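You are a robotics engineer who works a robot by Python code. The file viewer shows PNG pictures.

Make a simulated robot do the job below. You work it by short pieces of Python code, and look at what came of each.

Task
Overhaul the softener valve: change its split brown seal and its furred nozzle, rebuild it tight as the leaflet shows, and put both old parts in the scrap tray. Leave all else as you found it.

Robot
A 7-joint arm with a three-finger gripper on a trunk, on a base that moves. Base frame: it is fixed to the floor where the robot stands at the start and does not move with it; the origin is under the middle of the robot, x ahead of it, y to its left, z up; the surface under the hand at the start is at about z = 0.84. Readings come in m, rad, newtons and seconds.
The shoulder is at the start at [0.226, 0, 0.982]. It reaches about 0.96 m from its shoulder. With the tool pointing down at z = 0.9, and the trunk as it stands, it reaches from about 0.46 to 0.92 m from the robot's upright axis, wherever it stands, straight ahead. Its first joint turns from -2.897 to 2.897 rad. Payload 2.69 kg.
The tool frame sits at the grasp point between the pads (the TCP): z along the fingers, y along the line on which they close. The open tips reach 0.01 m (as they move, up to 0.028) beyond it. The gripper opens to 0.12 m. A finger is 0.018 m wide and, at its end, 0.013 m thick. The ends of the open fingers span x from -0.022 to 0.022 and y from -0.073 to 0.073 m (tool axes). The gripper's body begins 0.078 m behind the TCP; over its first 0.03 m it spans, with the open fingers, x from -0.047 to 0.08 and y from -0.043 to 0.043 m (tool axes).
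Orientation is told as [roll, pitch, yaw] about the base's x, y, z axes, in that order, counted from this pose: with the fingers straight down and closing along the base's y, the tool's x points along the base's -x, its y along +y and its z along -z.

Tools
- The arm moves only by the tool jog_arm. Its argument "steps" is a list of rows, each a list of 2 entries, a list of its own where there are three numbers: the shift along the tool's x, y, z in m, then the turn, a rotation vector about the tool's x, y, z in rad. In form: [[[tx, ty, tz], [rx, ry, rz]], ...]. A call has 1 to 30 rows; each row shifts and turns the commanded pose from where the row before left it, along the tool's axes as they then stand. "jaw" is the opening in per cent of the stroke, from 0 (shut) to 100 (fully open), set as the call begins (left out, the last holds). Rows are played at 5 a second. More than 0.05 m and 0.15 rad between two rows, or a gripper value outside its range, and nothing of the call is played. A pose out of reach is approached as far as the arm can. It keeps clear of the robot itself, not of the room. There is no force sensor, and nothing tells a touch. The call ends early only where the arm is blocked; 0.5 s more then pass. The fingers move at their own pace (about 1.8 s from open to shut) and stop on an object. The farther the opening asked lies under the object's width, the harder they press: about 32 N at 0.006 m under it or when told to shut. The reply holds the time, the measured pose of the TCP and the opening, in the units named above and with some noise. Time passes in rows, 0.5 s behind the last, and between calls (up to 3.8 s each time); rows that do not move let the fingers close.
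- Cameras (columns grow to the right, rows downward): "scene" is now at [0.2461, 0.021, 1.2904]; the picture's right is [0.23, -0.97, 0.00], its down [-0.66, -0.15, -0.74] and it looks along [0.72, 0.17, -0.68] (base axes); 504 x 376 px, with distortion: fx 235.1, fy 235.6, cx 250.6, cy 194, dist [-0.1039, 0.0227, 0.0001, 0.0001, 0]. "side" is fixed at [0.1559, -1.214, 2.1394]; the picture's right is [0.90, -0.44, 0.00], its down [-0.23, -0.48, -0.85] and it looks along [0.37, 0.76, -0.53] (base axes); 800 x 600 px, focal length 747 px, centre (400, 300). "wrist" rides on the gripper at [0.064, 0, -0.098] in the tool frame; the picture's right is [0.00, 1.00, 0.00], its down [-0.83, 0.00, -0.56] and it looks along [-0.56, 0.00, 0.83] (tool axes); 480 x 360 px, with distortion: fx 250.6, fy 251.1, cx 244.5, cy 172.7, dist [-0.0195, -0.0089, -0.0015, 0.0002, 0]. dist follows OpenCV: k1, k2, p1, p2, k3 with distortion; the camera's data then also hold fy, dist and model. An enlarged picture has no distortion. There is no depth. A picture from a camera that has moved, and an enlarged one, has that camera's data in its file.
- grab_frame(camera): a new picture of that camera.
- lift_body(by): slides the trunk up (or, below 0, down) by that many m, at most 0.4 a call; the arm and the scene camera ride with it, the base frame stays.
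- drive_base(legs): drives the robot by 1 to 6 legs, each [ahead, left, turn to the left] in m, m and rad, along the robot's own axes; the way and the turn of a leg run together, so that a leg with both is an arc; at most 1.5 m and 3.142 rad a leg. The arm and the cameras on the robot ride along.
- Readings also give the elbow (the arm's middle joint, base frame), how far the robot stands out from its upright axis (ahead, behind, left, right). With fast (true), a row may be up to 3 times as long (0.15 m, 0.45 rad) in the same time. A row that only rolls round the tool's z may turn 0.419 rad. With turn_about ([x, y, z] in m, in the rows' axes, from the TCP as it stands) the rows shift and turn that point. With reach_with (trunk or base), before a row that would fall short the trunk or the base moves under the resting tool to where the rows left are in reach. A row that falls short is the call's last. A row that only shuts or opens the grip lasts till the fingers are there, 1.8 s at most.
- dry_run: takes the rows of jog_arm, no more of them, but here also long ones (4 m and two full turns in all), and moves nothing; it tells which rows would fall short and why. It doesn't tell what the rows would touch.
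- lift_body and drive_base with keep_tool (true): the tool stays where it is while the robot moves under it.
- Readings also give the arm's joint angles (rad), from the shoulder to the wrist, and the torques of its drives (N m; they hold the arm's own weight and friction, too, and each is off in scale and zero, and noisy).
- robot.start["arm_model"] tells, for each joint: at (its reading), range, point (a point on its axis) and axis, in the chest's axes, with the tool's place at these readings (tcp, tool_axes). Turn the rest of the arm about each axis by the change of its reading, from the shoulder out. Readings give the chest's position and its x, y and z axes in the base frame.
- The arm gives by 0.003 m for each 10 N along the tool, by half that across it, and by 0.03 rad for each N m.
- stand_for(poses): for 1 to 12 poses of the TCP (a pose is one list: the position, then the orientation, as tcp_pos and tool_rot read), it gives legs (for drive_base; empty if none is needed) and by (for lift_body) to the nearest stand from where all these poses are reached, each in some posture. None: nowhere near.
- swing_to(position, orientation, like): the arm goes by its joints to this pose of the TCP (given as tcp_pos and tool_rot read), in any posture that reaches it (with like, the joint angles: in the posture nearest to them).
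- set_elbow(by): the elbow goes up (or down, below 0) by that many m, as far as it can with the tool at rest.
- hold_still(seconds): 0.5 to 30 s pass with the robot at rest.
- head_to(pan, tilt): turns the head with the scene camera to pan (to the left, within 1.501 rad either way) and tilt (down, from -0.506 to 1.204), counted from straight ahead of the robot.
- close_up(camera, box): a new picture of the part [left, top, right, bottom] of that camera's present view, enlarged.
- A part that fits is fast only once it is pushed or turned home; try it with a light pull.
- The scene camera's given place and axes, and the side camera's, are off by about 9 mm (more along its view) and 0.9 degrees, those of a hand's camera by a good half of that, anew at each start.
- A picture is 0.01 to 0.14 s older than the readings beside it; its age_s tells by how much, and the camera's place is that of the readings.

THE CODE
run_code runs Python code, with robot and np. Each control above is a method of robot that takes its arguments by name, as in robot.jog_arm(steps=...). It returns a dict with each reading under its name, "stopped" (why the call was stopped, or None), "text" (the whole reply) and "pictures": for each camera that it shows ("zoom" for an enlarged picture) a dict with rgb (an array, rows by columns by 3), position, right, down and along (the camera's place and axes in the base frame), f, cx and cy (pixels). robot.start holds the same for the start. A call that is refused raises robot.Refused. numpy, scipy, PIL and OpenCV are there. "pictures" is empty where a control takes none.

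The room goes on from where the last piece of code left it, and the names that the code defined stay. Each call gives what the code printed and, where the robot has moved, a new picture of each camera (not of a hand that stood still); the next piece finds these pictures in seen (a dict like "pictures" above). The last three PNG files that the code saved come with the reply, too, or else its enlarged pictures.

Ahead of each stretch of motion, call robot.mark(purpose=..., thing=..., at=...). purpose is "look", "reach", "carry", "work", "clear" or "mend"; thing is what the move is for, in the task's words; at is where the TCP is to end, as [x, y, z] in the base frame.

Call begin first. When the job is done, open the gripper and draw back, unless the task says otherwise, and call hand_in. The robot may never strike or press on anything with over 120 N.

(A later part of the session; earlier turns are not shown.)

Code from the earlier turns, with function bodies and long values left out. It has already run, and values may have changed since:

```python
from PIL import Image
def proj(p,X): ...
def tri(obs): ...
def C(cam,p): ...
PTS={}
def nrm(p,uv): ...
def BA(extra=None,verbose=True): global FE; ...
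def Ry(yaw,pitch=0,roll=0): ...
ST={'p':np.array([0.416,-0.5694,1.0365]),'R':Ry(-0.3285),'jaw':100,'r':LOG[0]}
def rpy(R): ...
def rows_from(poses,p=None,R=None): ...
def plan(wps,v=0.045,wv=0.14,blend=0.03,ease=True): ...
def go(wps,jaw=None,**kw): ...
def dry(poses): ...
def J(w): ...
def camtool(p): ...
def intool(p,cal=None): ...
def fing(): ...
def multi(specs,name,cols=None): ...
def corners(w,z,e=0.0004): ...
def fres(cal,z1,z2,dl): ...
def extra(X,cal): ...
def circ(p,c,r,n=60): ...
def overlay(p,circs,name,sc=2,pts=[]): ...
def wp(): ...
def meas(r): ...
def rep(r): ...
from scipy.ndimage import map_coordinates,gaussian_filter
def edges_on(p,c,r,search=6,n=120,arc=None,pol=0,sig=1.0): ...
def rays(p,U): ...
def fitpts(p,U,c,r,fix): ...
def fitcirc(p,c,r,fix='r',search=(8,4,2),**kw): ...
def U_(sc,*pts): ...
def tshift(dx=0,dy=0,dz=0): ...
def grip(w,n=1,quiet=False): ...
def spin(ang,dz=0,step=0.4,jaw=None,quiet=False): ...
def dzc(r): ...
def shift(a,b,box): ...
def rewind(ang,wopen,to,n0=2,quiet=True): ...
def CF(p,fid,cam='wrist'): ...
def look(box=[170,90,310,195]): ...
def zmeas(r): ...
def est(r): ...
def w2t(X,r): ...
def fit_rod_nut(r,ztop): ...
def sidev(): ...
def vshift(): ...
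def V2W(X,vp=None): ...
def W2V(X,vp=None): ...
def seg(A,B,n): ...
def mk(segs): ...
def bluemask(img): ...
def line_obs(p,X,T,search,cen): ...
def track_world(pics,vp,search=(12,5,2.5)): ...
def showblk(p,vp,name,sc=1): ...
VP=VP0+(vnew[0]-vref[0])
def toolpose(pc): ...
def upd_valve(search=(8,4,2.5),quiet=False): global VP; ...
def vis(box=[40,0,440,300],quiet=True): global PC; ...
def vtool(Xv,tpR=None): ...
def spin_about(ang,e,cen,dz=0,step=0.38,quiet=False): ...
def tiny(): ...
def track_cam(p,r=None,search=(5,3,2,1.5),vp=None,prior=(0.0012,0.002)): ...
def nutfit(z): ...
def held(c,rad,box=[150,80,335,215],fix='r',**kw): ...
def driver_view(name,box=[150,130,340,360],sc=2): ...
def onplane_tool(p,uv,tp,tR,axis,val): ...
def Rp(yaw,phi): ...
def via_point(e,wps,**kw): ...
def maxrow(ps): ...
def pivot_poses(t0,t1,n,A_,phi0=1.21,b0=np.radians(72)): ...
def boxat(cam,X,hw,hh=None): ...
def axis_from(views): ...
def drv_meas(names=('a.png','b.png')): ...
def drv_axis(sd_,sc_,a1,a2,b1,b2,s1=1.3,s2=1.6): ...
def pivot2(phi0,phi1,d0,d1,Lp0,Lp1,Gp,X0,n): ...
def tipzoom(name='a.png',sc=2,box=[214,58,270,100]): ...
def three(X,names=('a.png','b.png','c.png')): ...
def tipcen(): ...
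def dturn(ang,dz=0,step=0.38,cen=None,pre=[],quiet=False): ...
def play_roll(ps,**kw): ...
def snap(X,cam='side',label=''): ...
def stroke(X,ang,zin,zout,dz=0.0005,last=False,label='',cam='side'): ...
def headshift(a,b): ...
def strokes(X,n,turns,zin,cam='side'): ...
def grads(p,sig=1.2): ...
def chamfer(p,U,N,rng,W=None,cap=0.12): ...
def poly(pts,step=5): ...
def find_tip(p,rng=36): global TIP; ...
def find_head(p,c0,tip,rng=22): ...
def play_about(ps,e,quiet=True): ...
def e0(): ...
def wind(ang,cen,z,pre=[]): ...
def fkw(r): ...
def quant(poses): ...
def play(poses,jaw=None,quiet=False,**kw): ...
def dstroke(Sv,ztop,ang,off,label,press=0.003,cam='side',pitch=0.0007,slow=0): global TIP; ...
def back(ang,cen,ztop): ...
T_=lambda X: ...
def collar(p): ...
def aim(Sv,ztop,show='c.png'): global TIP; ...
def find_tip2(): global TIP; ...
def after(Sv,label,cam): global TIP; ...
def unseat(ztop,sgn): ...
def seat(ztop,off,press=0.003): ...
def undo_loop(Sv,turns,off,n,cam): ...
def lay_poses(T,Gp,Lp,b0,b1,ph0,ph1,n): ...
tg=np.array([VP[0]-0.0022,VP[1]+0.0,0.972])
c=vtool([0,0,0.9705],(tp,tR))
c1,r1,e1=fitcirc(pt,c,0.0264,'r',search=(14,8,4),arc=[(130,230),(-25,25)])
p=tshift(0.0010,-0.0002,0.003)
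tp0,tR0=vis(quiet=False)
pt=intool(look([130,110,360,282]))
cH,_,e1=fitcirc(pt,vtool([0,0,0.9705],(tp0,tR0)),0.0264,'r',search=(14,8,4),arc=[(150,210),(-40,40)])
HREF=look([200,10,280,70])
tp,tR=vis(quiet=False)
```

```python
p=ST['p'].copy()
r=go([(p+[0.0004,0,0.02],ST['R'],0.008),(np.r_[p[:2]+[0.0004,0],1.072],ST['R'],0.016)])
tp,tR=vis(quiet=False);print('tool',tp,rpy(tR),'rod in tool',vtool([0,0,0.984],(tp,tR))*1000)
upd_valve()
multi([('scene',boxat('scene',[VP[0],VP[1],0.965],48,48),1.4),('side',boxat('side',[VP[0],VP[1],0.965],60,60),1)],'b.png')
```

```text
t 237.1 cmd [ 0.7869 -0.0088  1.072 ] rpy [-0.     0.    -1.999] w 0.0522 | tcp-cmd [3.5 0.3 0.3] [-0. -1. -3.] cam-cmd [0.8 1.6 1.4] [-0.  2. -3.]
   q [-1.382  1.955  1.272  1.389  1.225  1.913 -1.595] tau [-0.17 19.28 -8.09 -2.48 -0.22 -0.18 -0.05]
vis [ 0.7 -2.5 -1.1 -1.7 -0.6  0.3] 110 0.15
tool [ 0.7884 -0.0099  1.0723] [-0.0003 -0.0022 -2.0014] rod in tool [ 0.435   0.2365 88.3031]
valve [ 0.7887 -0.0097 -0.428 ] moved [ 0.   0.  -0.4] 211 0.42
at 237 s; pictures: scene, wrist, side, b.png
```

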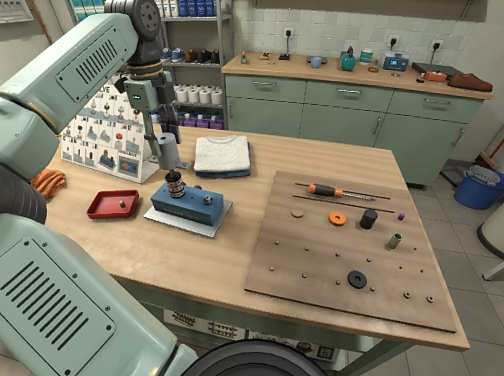

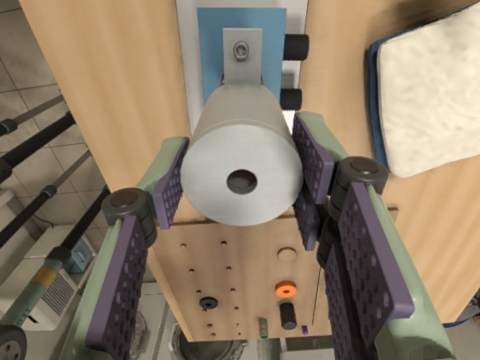

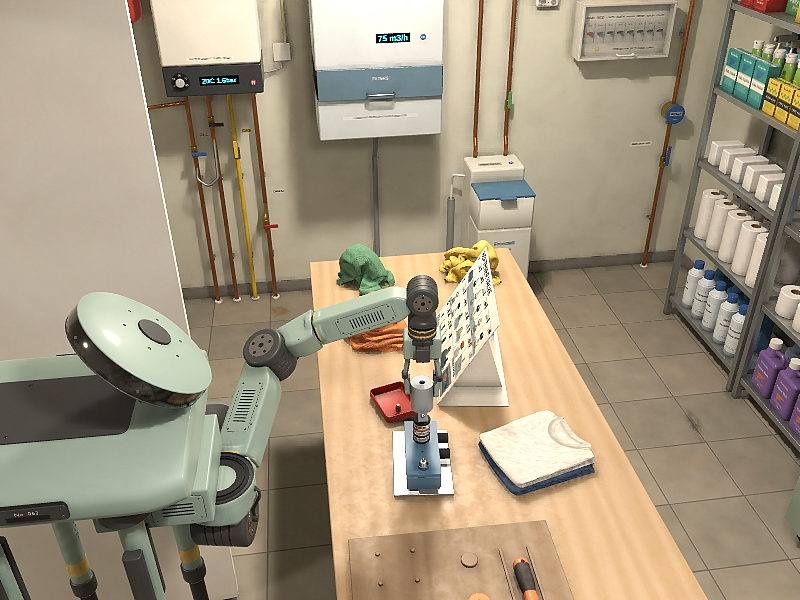

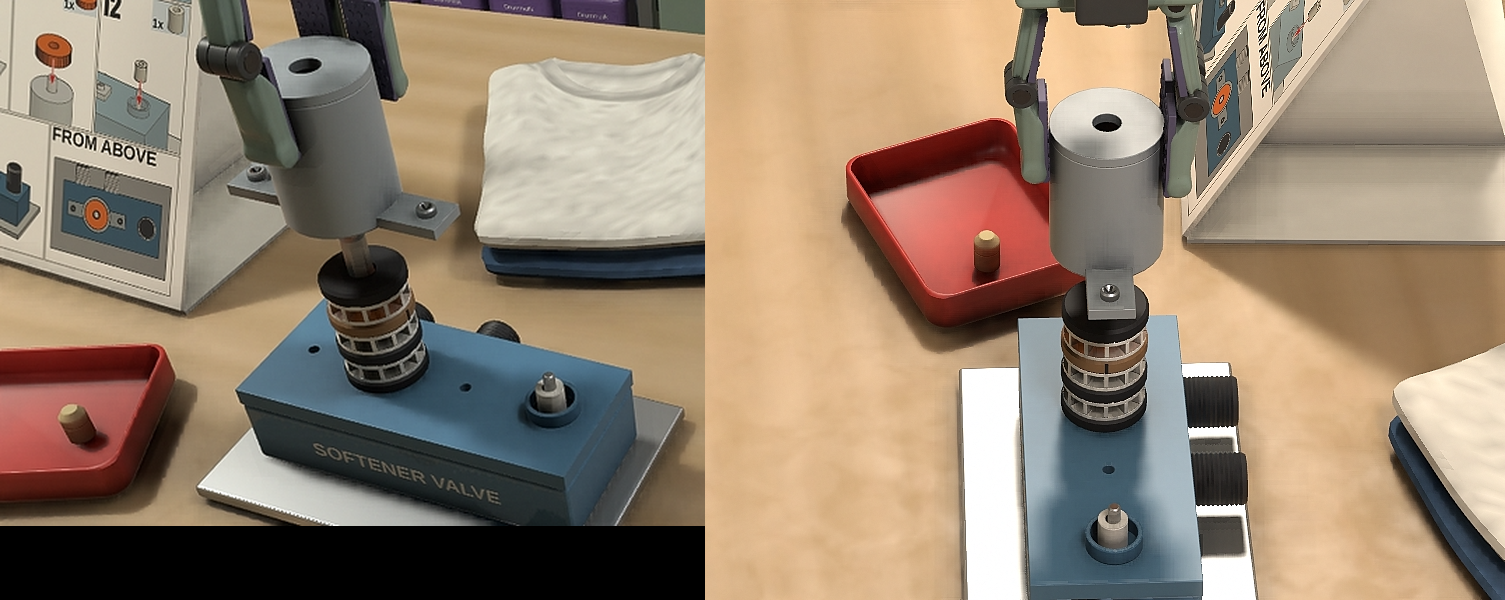

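```python
b=PTS['big'][:2]-[0.0015,-0.0003]
R=ST['R'].copy();p=ST['p'].copy()
r=go([(p+[-0.02,-0.05,0.002],R,0.03),(np.r_[b+[0.005,0.03],1.02],R),(np.r_[b,0.96],R,0.03),(np.r_[b,0.9215],R,0.012)],blend=0.04)
print(est(r)[0])
multi([('scene',boxat('scene',[b[0],b[1],0.87],42),1.4),('side',boxat('side',[b[0],b[1],0.87],66),1)],'b.png')
Image.fromarray(look([200,10,280,70])['rgb']).save('c.png')
```

```text
t 240.4 cmd [ 0.7285 -0.3385  0.9215] rpy [-0.     0.    -1.999] w 0.0522 | tcp-cmd [0.1 1.6 0.2] [-1. -1. -3.] cam-cmd [ 1.6  1.2 -1. ] [-4.  3. -1.]
   q [-0.908  1.909  1.508  1.822  1.225  1.543 -2.389] tau [ 0.08 17.24 -8.64 -3.26 -0.33 -0.12 -0.09]
[ 0.7294 -0.3371  0.9211]
at 240 s; pictures: scene, wrist, side, b.png, c.png
```

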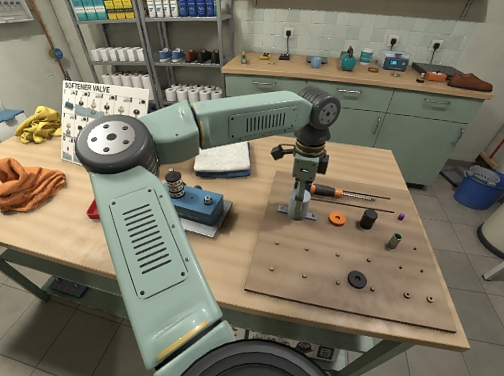

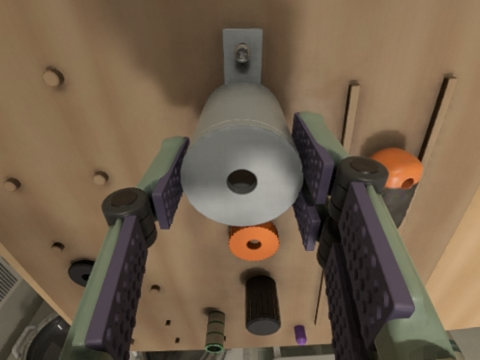

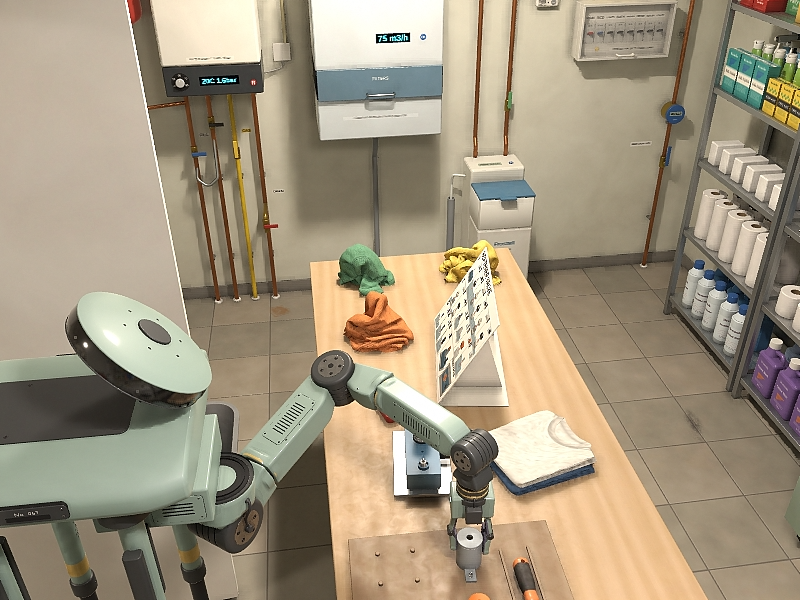

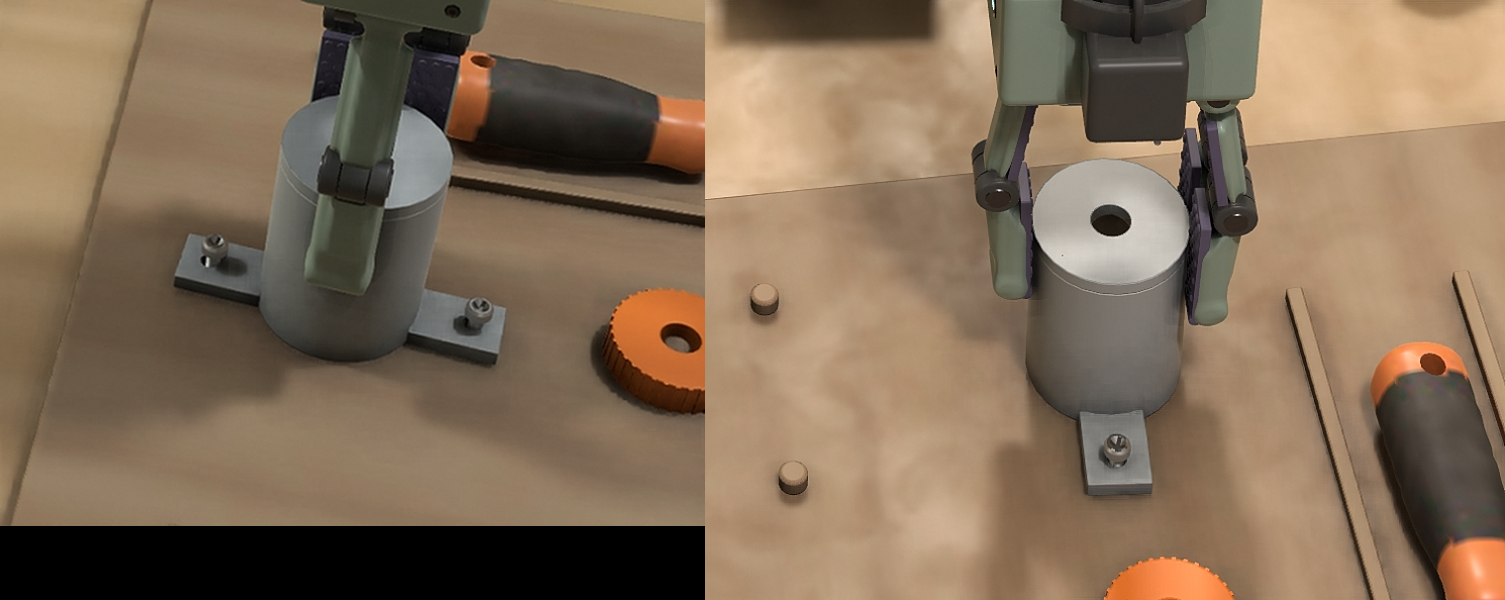

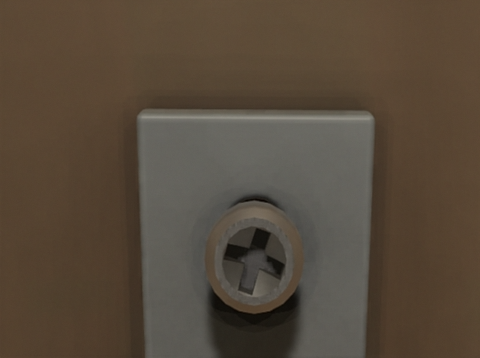

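```python
r=play([(ST['p']+[0,0,-0.0013],ST['R'])],quiet=True);print(est(r)[0])
HSET=(ST['p'].copy(),ST['R'].copy(),est(r))
robot.mark(purpose='reach',thing='top black seal',at=[VP[0],VP[1],0.985])
p=ST['p'].copy();R=ST['R'].copy()
hov=np.array([VP[0]-0.0028,VP[1]-0.0005,1.035])
ps=[(p,R)]+plan([(p+[0,0,0.05],R,0.025),(np.r_[p[:2]+[0.01,0.06],1.02],R),(np.r_[hov[:2]-[0.008,0.05],1.04],R),(hov,R,0.03)],blend=0.04)
r=play(ps,jaw=J(0.060))
upd_valve()
tp,tR=vis(quiet=False);print('tool',tp,rpy(tR),'rod in tool',vtool([0,0,0.984],(tp,tR))*1000)
pS,pD=multi([('scene',boxat('scene',[VP[0],VP[1],0.94],28,28),1.8),('side',boxat('side',[VP[0],VP[1],0.94],34,34),1.2)],'b.png')
pw=look([170,60,310,165]);Image.fromarray(pw['rgb']).resize((960,720),Image.LANCZOS).save('a.png')
multi([('scene',boxat('scene',[0.73,-0.339,0.87],30),1.4)],'c.png')
```

```text
[ 0.7303 -0.3374  0.9217]
t 244.1 cmd [ 0.786  -0.0102  1.035 ] rpy [-0.     0.    -1.999] w 0.0594 | tcp-cmd [ 1.3  0.4 -0.2] [-2.  4. -2.] cam-cmd [1.1 2.  0.1] [-4.  6. -1.]
   q [-1.412  1.902  1.304  1.473  1.25   1.857 -1.623] tau [-0.37 20.37 -7.95 -2.24 -0.18 -0.26 -0.08]
valve [ 0.789  -0.0093 -0.4286] moved [ 0.2  0.4 -0.6] 214 0.49
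vis [ 0.4 -1.8 -0.5 -1.9  0.1  0.7] 230 0.23
tool [ 0.7874 -0.0102  1.0347] [-0.0032 -0.0077 -1.9995] rod in tool [ 1.8599  1.1693 50.718 ]
at 244 s; pictures: scene, wrist, side, b.png, a.png, c.png
```

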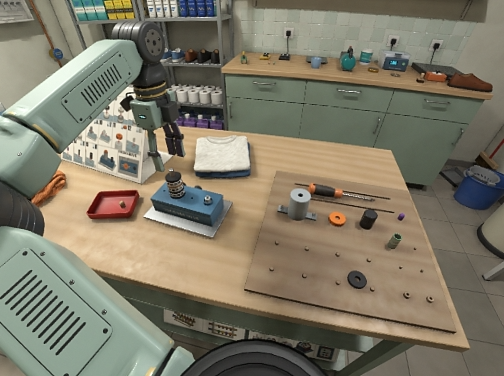

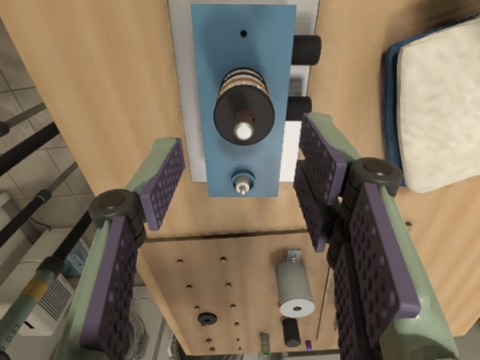

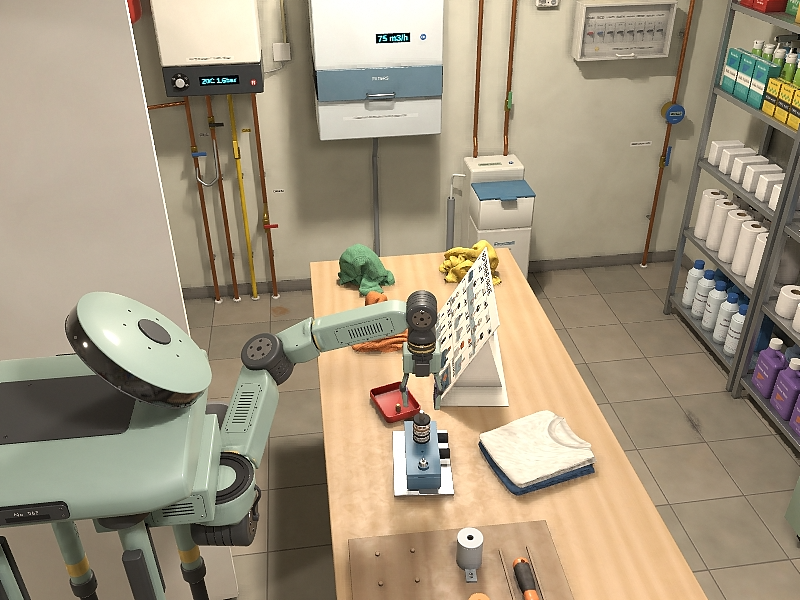

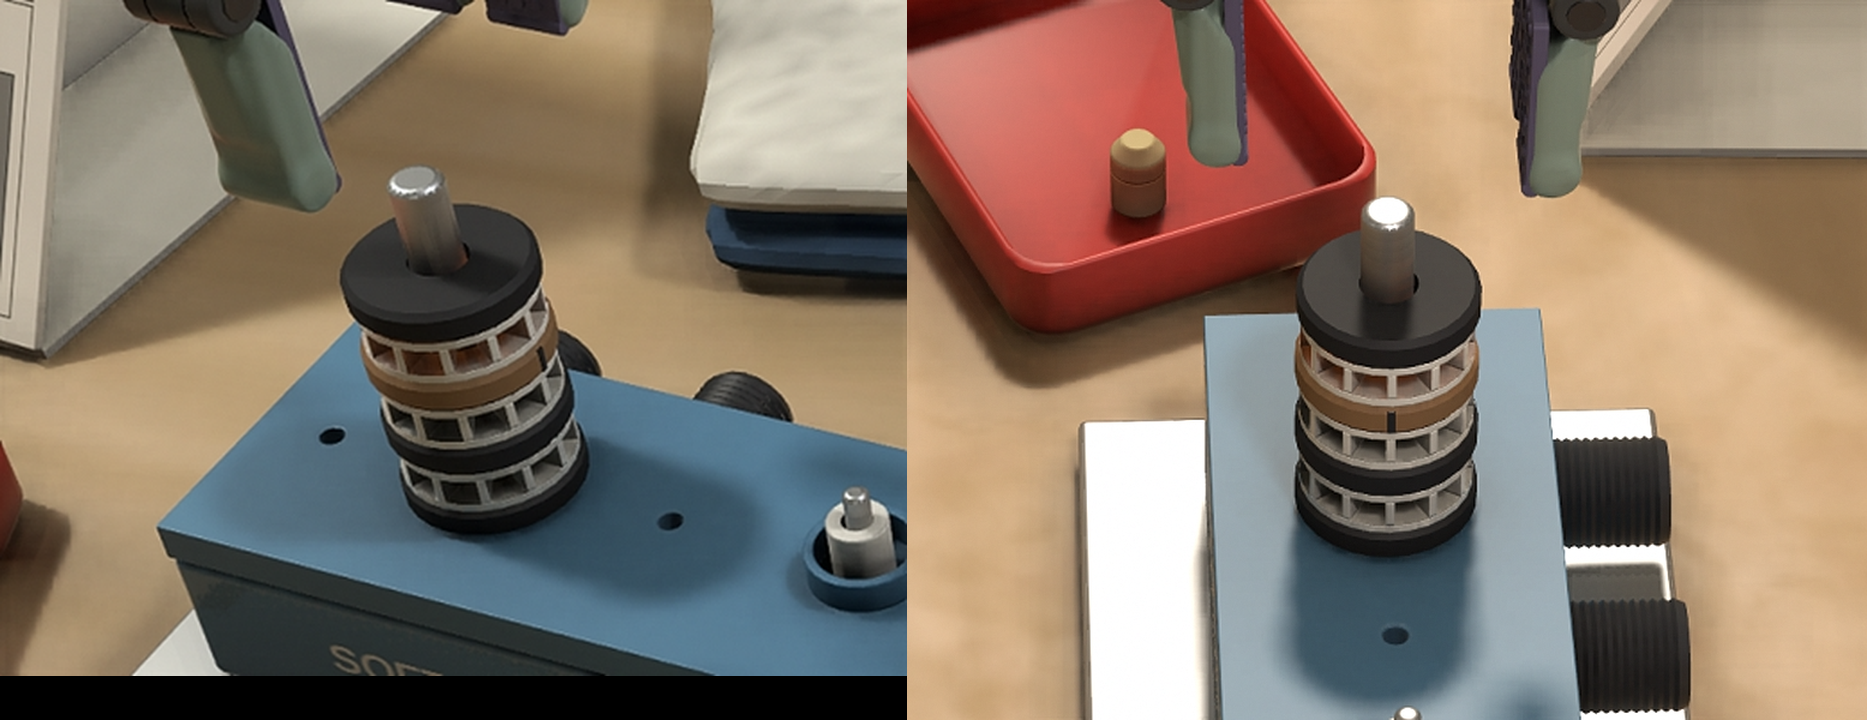

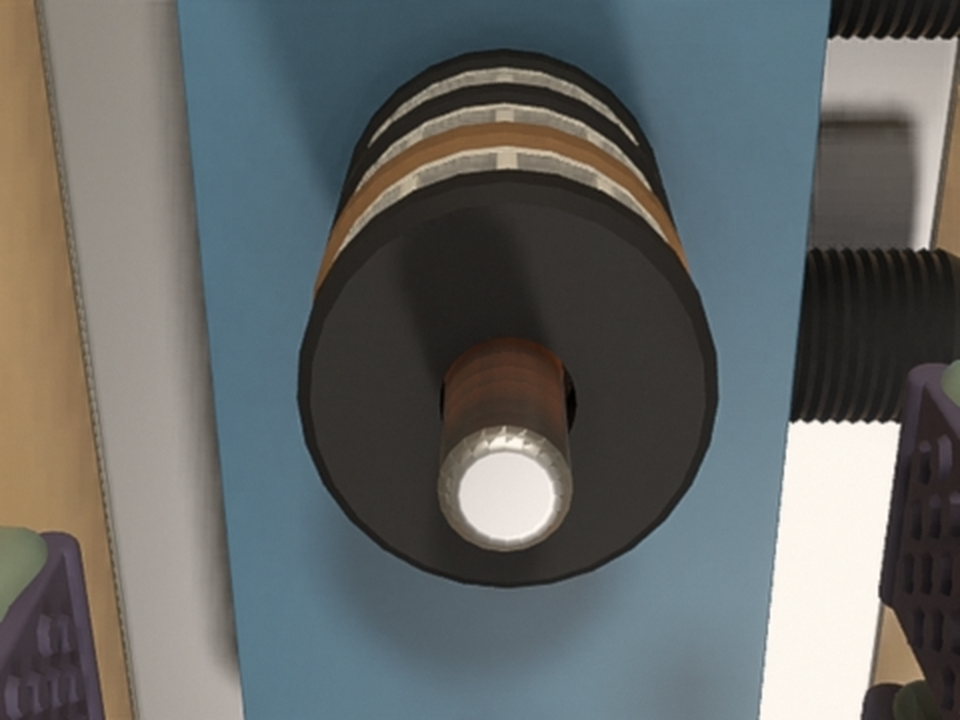

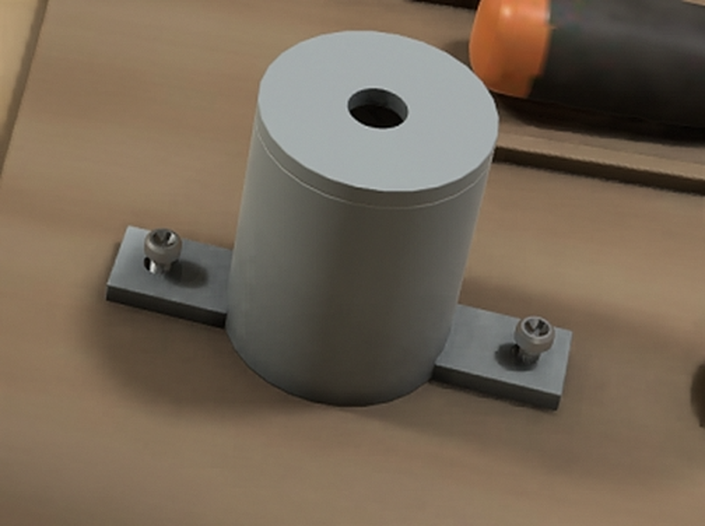

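```python
pDc=C('side',pD);pSc=C('scene',pS)
# profile along the near generator in the side and scene pictures
def prof(p,rad,off=0.0):
    d=p['position'][:2]-VP[:2];a=np.arctan2(d[1],d[0])+off
    zs=np.arange(0.894,0.972,0.0002);X=np.c_[np.full(len(zs),VP[0]+rad*np.cos(a)),np.full(len(zs),VP[1]+rad*np.sin(a)),zs]
    u=proj(p,X);return zs,np.stack([map_coordinates(p['rgb'][...,k].astype(float),[u[:,1],u[:,0]],order=1) for k in range(3)],-1)
import matplotlib;matplotlib.use('Agg')
```

```text
Traceback (most recent call last):
  File "code112", line 7, in <module>
    import matplotlib;matplotlib.use('Agg')
    ^^^^^^^^^^^^^^^^^
ModuleNotFoundError: No module named 'matplotlib'
at 244 s; pictures: none, as the robot has not moved
```

```python
for nm,p in (('side',pDc),('scene',pSc)):
    for off in (0.25,-0.25):
        zs,V=prof(p,0.021,off);g=np.gradient(gaussian_filter(V.sum(1),1.0))
        k=[i for i in range(1,len(g)-1) if abs(g[i])>abs(g[i-1]) and abs(g[i])>=abs(g[i+1]) and abs(g[i])>6]
        print(nm,[(round(zs[i]*1000,1),int(g[i])) for i in k])
pc=C('wrist',pw)
cs=[(np.array([VP[0],VP[1],z]),0.021) for z in (0.8985,0.9065,0.9165,0.9245,0.9345,0.9425,0.9525,0.9605)]+[(np.array([VP[0],VP[1],0.984]),0.0045)]
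a=overlay(pDc,cs,None,1.5);b=overlay(pSc,cs,None,2.4)
Image.fromarray(np.hstack([a[:900,300:900],b[:900,300:900]])).save('a.png')
pt=intool(pw);c=vtool([0,0,0.959],(tp,tR));print(c*1000,fitcirc(pt,c,0.021,'z',search=(14,8,4),arc=[(90,270)]))
```

```text
side [(np.float64(897.2), -6), (np.float64(898.0), -6), (np.float64(899.6), -21), (np.float64(904.8), 20), (np.float64(907.2), 62), (np.float64(908.6), 6), (np.float64(909.2), -33), (np.float64(913.4), -22), (np.float64(916.2), 83), (np.float64(918.2), -106), (np.float64(919.0), 11), (np.float64(923.6), 22), (np.float64(926.0), 77), (np.float64(927.8), -42), (np.float64(932.0), -30), (np.float64(933.8), -13), (np.float64(935.0), 102), (np.float64(936.8), -70), (np.float64(937.8), 21), (np.float64(942.4), 16), (np.float64(945.0), 58), (np.float64(946.8), -31), (np.float64(951.0), -16), (np.float64(952.8), -10), (np.float64(953.8), 105), (np.float64(955.8), -123), (np.float64(961.2), 18), (np.float64(964.0), 6)]
side [(np.float64(897.8), -8), (np.float64(899.8), -18), (np.float64(904.6), 14), (np.float64(907.0), 46), (np.float64(909.6), -7), (np.float64(910.4), -7), (np.float64(912.2), -30), (np.float64(913.6), -8), (np.float64(914.2), -8), (np.float64(916.0), 63), (np.float64(918.0), -79), (np.float64(923.4), 12), (np.float64(926.0), 68), (np.float64(927.4), 7), (np.float64(928.0), -24), (np.float64(929.2), -9), (np.float64(931.6), -25), (np.float64(934.8), 89), (np.float64(936.2), 10), (np.float64(937.0), -98), (np.float64(937.6), 31), (np.float64(942.2), 15), (np.float64(945.0), 44), (np.float64(946.2), 16), (np.float64(947.0), -48), (np.float64(948.6), -7), (np.float64(949.8), -24), (np.float64(951.0), -8), (np.float64(953.8), 72), (np.float64(955.0), 17), (np.float64(955.8), -114), (np.float64(956.8), 7), (np.float64(961.4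), 12)]
scene [(np.float64(898.0), -6), (np.float64(900.2), -15), (np.float64(905.4), 19), (np.float64(906.8), -7), (np.float64(908.0), 45), (np.float64(909.8), -40), (np.float64(915.2), 6), (np.float64(917.0), 27), (np.float64(919.0), -60), (np.float64(924.2), 11), (np.float64(926.6), 60), (np.float64(928.6), -46), (np.float64(930.2), -14), (np.float64(931.0), 12), (np.float64(931.8), -14), (np.float64(932.8), 14), (np.float64(935.4), 43), (np.float64(937.4), -65), (np.float64(938.4), 13), (np.float64(943.0), 14), (np.float64(945.6), 38), (np.float64(946.8), 10), (np.float64(947.8), -54), (np.float64(949.0), -13), (np.float64(951.6), -8), (np.float64(952.4), 8), (np.float64(953.2), -18), (np.float64(954.4), 55), (np.float64(955.6), 7), (np.float64(956.6), -84), (np.float64(957.4), 9), (np.float64(962.2), 19), (np.float64(964.8), 6)]
scene [(np.float64(894.4), -8), (np.float64(897.8), -9), (np.float64(900.4), -13), (np.float64(905.4), 9), (np.float64(907.8), 38), (np.float64(909.8), -28), (np.float64(911.2), -6), (np.float64(912.6), -7), (np.float64(913.4), 6), (np.float64(916.6), 37), (np.float64(918.8), -58), (np.float64(924.2), 8), (np.float64(926.4), 57), (np.float64(927.8), 15), (np.float64(928.6), -72), (np.float64(929.6), 11), (np.float64(933.0), -6), (np.float64(935.4), 47), (np.float64(937.4), -42), (np.float64(938.4), 13), (np.float64(943.0), 15), (np.float64(945.6), 27), (np.float64(947.6), -47), (np.float64(949.2), -16), (np.float64(950.8), -6), (np.float64(951.6), 7), (np.float64(953.0), 7), (np.float64(953.6), -9), (np.float64(954.4), 45), (np.float64(956.6), -46), (np.float64(962.2), 16), (np.float64(965.0), 14)]
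[ 2.0532  1.2482 75.7171] (array([0.0006, 0.0021, 0.0757]), np.float64(0.021193738110913345), np.float64(0.045))
at 244 s; pictures: a.png
```

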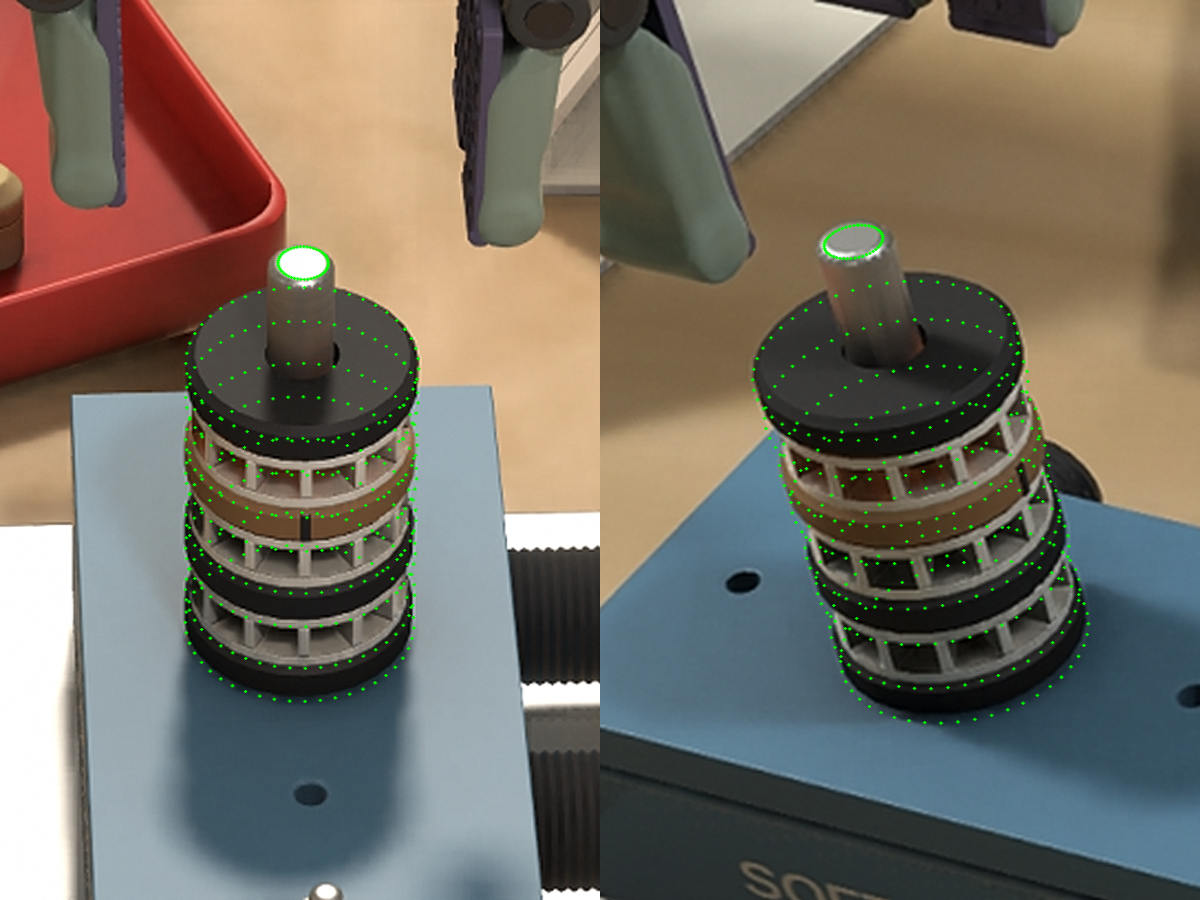

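```python
ZS=[0.8985,0.9062,0.9172,0.9249,0.9359,0.9436,0.9546,0.9623]
tg=tshift(0.0012,0.0006);tg[2]=0.9835
r=go([(tg,ST['R'],0.018)],jaw=J(0.052))
def rel(quiet=False):
    tp,tR=vis();e=vtool([0,0,0.984],(tp,tR))
    if not quiet: print('tool',np.round(tp,4),np.round(rpy(tR),4),'tool-cmd',np.round((tp-ST['p'])*1000,1),'rodtop in tool',np.round(e*1000,2))
    return tp,tR
tp,tR=rel()
pt=intool(look([160,90,320,210]));c=vtool([0,0,0.961],(tp,tR));c1,r1,e1=fitcirc(pt,c,0.0208,'z',search=(14,8,4),arc=[(100,260)]);print(c*1000,c1*1000,r1,e1)
overlay(pt,[(c1,r1)],'a.png',2)
pS,pD=multi([('scene',boxat('scene',[VP[0],VP[1],0.96],21),1.6),('side',boxat('side',[VP[0],VP[1],0.96],30),1.1)],'b.png')
```

```text
t 245.3 cmd [ 0.7869 -0.0093  0.9835] rpy [-0.     0.    -1.999] w 0.0516 | tcp-cmd [ 0.3 -0.1 -0.4] [-1.  4. -2.] cam-cmd [ 2.2 -0.9  0.4] [-1.  4. -1.]
   q [-1.435  1.838  1.356  1.555  1.299  1.784 -1.649] tau [-0.66 19.68 -9.18 -1.87 -0.27 -0.18 -0.05]
tool [ 0.7887 -0.0107  0.9841] [-0.0034 -0.0033 -1.9996] tool-cmd [ 1.8 -1.4  0.6] rodtop in tool [ 1.42 -0.35  0.11]
[ 1.4934 -0.2697 23.114 ] [ 0.5708  0.5243 23.114 ] 0.02097860098800388 0.045
at 245 s; pictures: scene, wrist, side, a.png, b.png
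```

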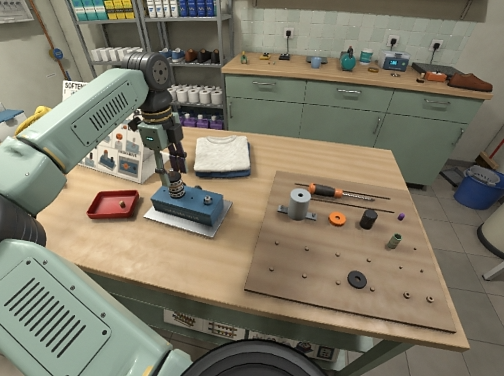

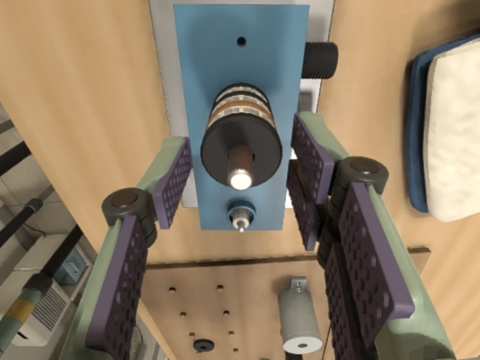

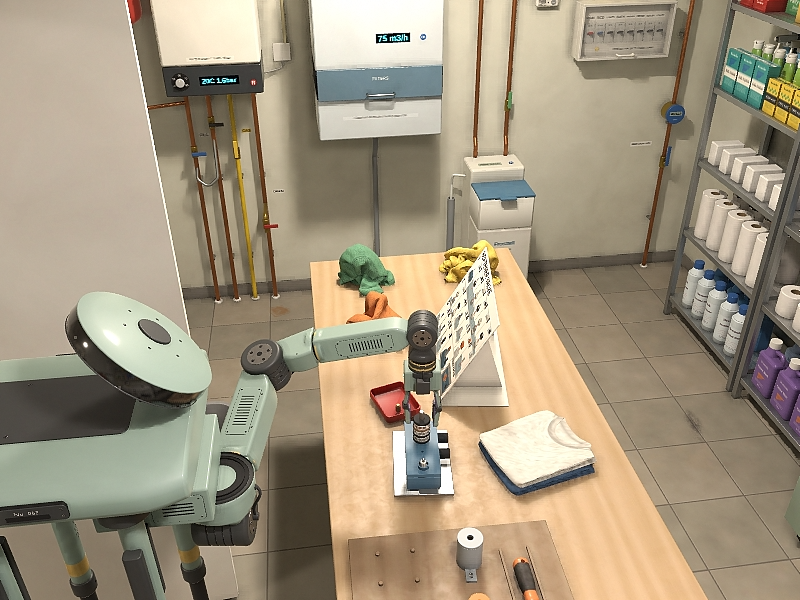

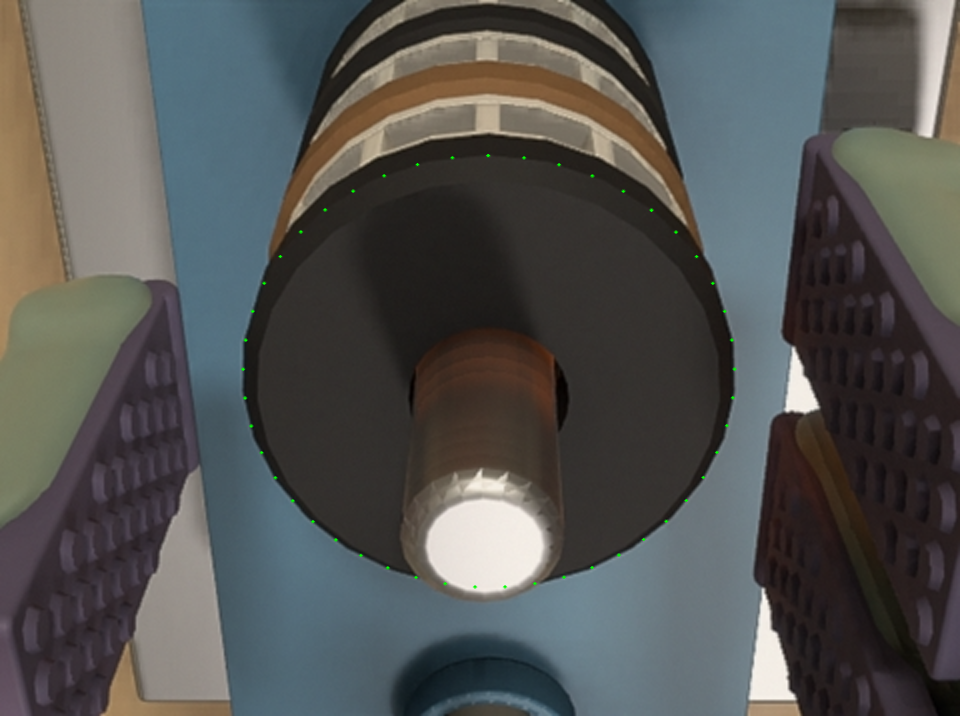

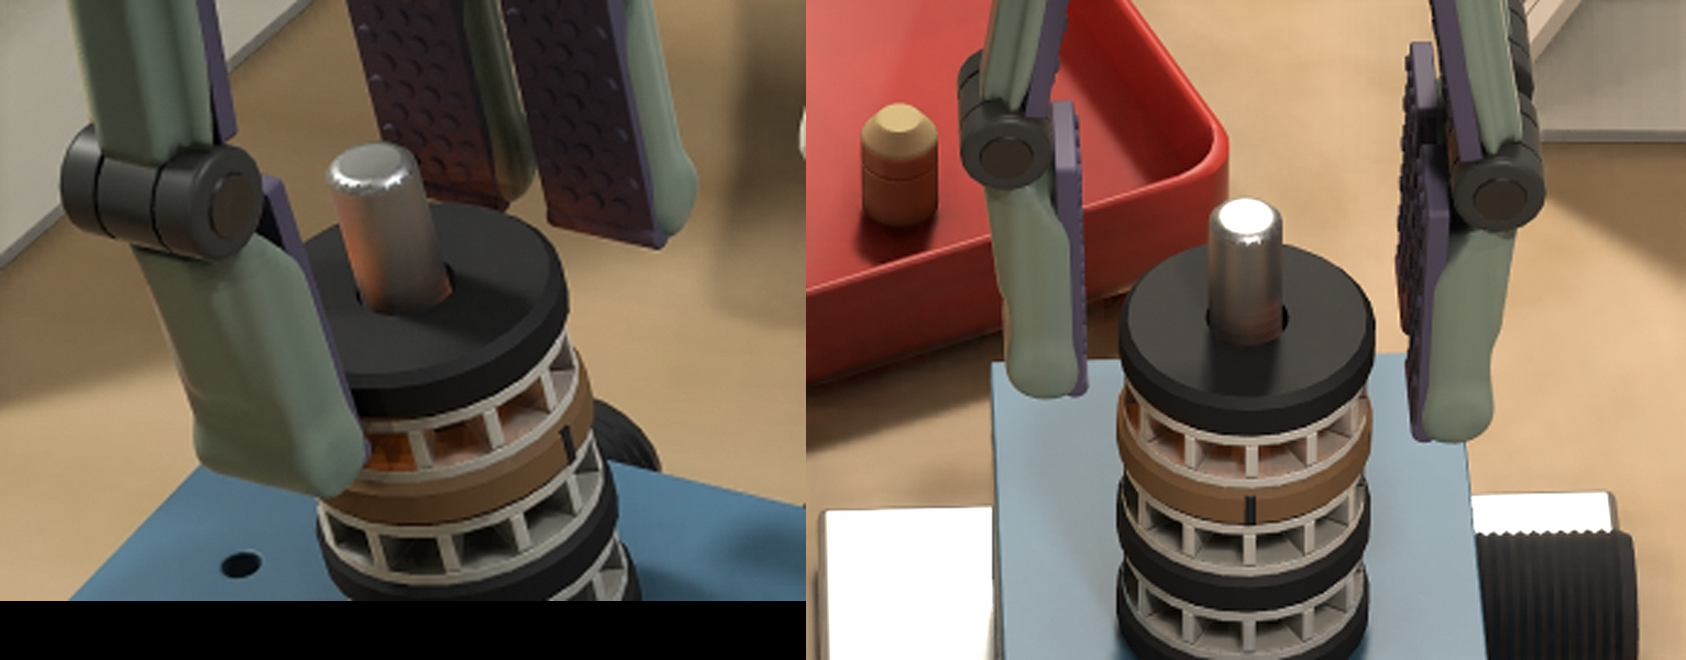

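```python
X,e=tri([(C('scene',pS),U_(1.6,(659,247))[0]),(C('side',pD),U_(1.1,(1417-806,439))[0])]);print(X,e,tR.T@(X-tp))
r=play([(tshift(0.0005,0.0002,-0.0005),ST['R'])]*2,jaw=J(0.0375))
tp,tR=rel();S4PICK=(ST['p'].copy(),tp,tR)
pt=intool(look([160,90,320,210]));c=vtool([0,0,0.961],(tp,tR));cS4,r1,e1=fitcirc(pt,c,0.0208,'z',search=(14,8,4),arc=[(125,235)]);print(c*1000,cS4*1000,r1,e1)
robot.mark(purpose='carry',thing='top black seal',at=[0.636,-0.263,0.879])
r=go([(ST['p']+[0,0,0.012],ST['R'],0.005)])
tp,tR=rel()
pt=intool(look([160,90,320,210]));c1,r2,e1=fitcirc(pt,cS4,r1,'r',search=(14,8,4),arc=[(125,235)]);print(c1*1000,e1)
overlay(pt,[(c1,r1)],'a.png',2)
pS,pD=multi([('scene',boxat('scene',[VP[0],VP[1],0.96],21),1.6),('side',boxat('side',[VP[0],VP[1],0.96],30),1.1)],'b.png')
```

```text
[ 0.8031 -0.0417  0.9567] [0.0001, 0.0001] [-0.0221  0.0261  0.0274]
t 246.2 cmd [ 0.7873 -0.0089  0.984 ] rpy [-0.     0.    -1.999] w 0.041 | tcp-cmd [ 0.9 -0.3  0.6] [-1.  4. -2.] cam-cmd [ 1.7  0.2 -0.1] [-1.  3. -0.]
   q [-1.433  1.84   1.356  1.552  1.299  1.784 -1.646] tau [ 0.24 20.08 -8.83 -2.52 -0.31 -0.06  0.02]
tool [ 0.7892 -0.0096  0.9847] [-0.0016 -0.0037 -1.9976] tool-cmd [ 1.9 -0.7  0.7] rodtop in tool [ 0.23 -0.38  0.72]
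[ 0.3205 -0.3384 23.7153] [-0.3578  0.4679 23.7153] 0.021089025245211224 0.05
t 247.3 cmd [ 0.7873 -0.0089  0.996 ] rpy [-0.     0.    -1.999] w 0.041 | tcp-cmd [ 1.8  0.  -0.2] [-1.  4. -2.] cam-cmd [ 0.5 -0.1  0.3] [-2.  4. -1.]
   q [-1.429  1.855  1.346  1.534  1.285  1.799 -1.641] tau [-0.06 19.81 -9.16 -3.03 -0.29 -0.12  0.  ]
tool [ 0.7887 -0.0093  0.9957] [-0.0019 -0.0038 -1.9991] tool-cmd [ 1.4 -0.4 -0.3] rodtop in tool [ 0.18  0.21 11.7 ]
[-0.2471  0.4588 23.593 ] 0.053
at 247 s; pictures: scene, wrist, side, a.png, b.png
```

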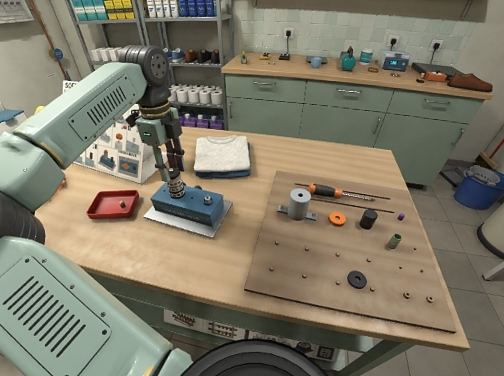

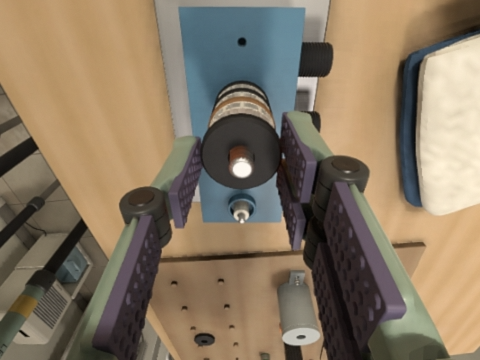

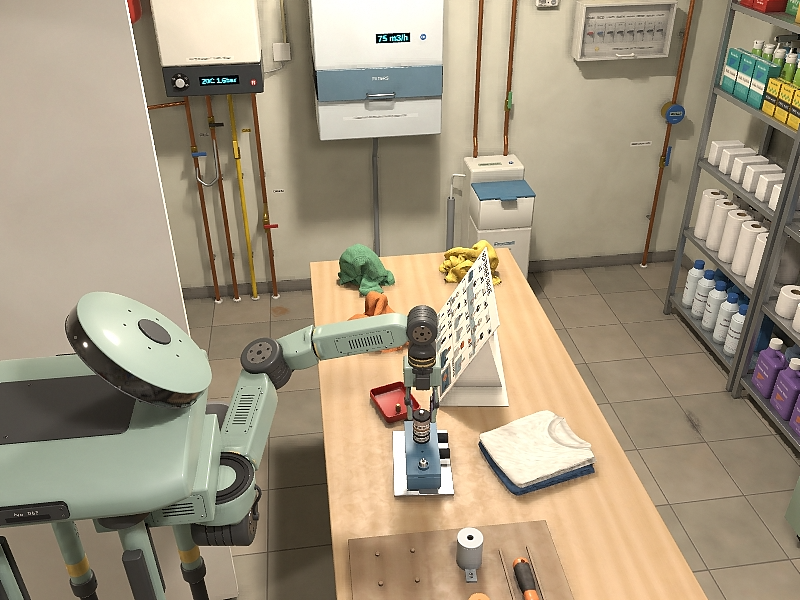

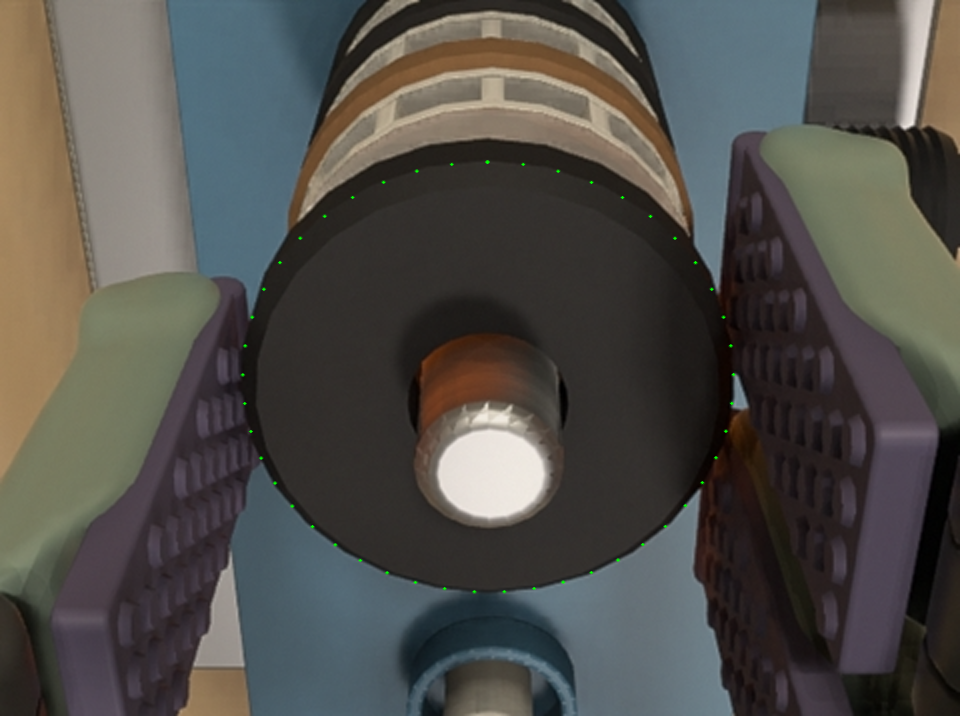

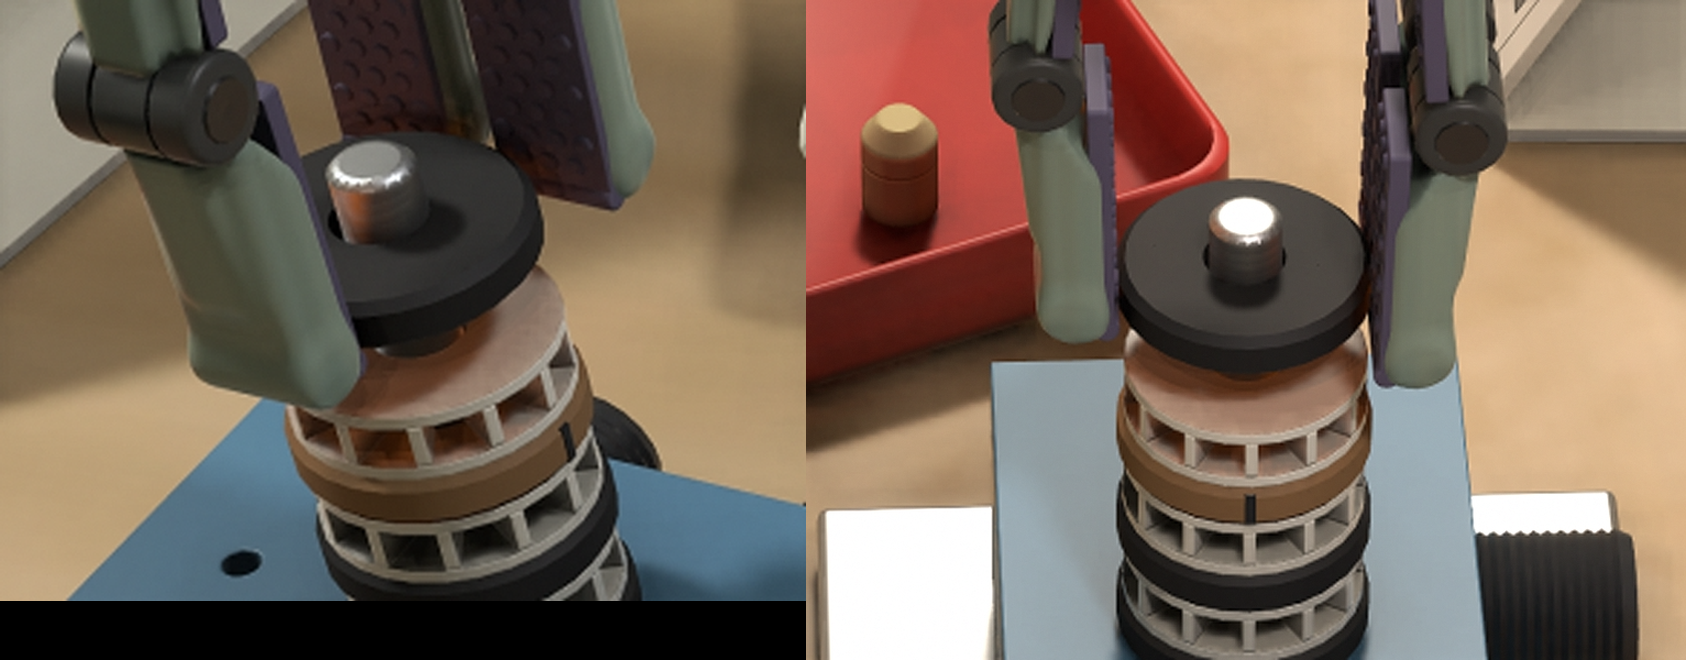

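```python
p=ST['p'].copy();R=ST['R'].copy()
b=PTS['q4'][:2]-[0.0012,0.0008]-(R@np.r_[cS4[:2],0])[:2]
r=go([(np.r_[p[:2],1.02],R,0.012),(np.r_[p[:2],1.04],R,0.025),(np.r_[p[:2]+[-0.05,-0.06],1.035],R),(np.r_[b+[0.004,0.008],0.94],R),(np.r_[b,0.888],R,0.02)],blend=0.03)
pe,Re=est(r);print('seal centre',pe+Re@np.r_[cS4[:2],0.03],'peg',PTS['q4'])
pw=C('wrist',robot.grab_frame(camera='wrist')['pictures']['wrist'])
overlay(pw,[(PTS[k],0.0047) for k in ('q3','q2','p4','p3','p2')],'a.png',2)
pS,pD=multi([('scene',boxat('scene',PTS['q4']+[0,0,0.008],24),1.6),('side',boxat('side',PTS['q4']+[0,0,0.008],33),1.1)],'b.png')
```

```text
t 250.6 cmd [ 0.6342 -0.2632  0.888 ] rpy [-0.     0.    -1.999] w 0.041 | tcp-cmd [-0.5 -0.8  0.3] [-2.  2. -2.] cam-cmd [-0.8  1.3  2.1] [-2.  1. -2.]
   q [-1.216  1.883  1.447  2.234  1.246  1.471 -2.492] tau [-0.65 14.08 -7.35 -3.34 -0.23 -0.07  0.02]
seal centre [ 0.6338 -0.2636  0.8592] peg [ 0.6356 -0.2628  0.853 ]
at 251 s; pictures: scene, wrist, side, a.png, b.png
```

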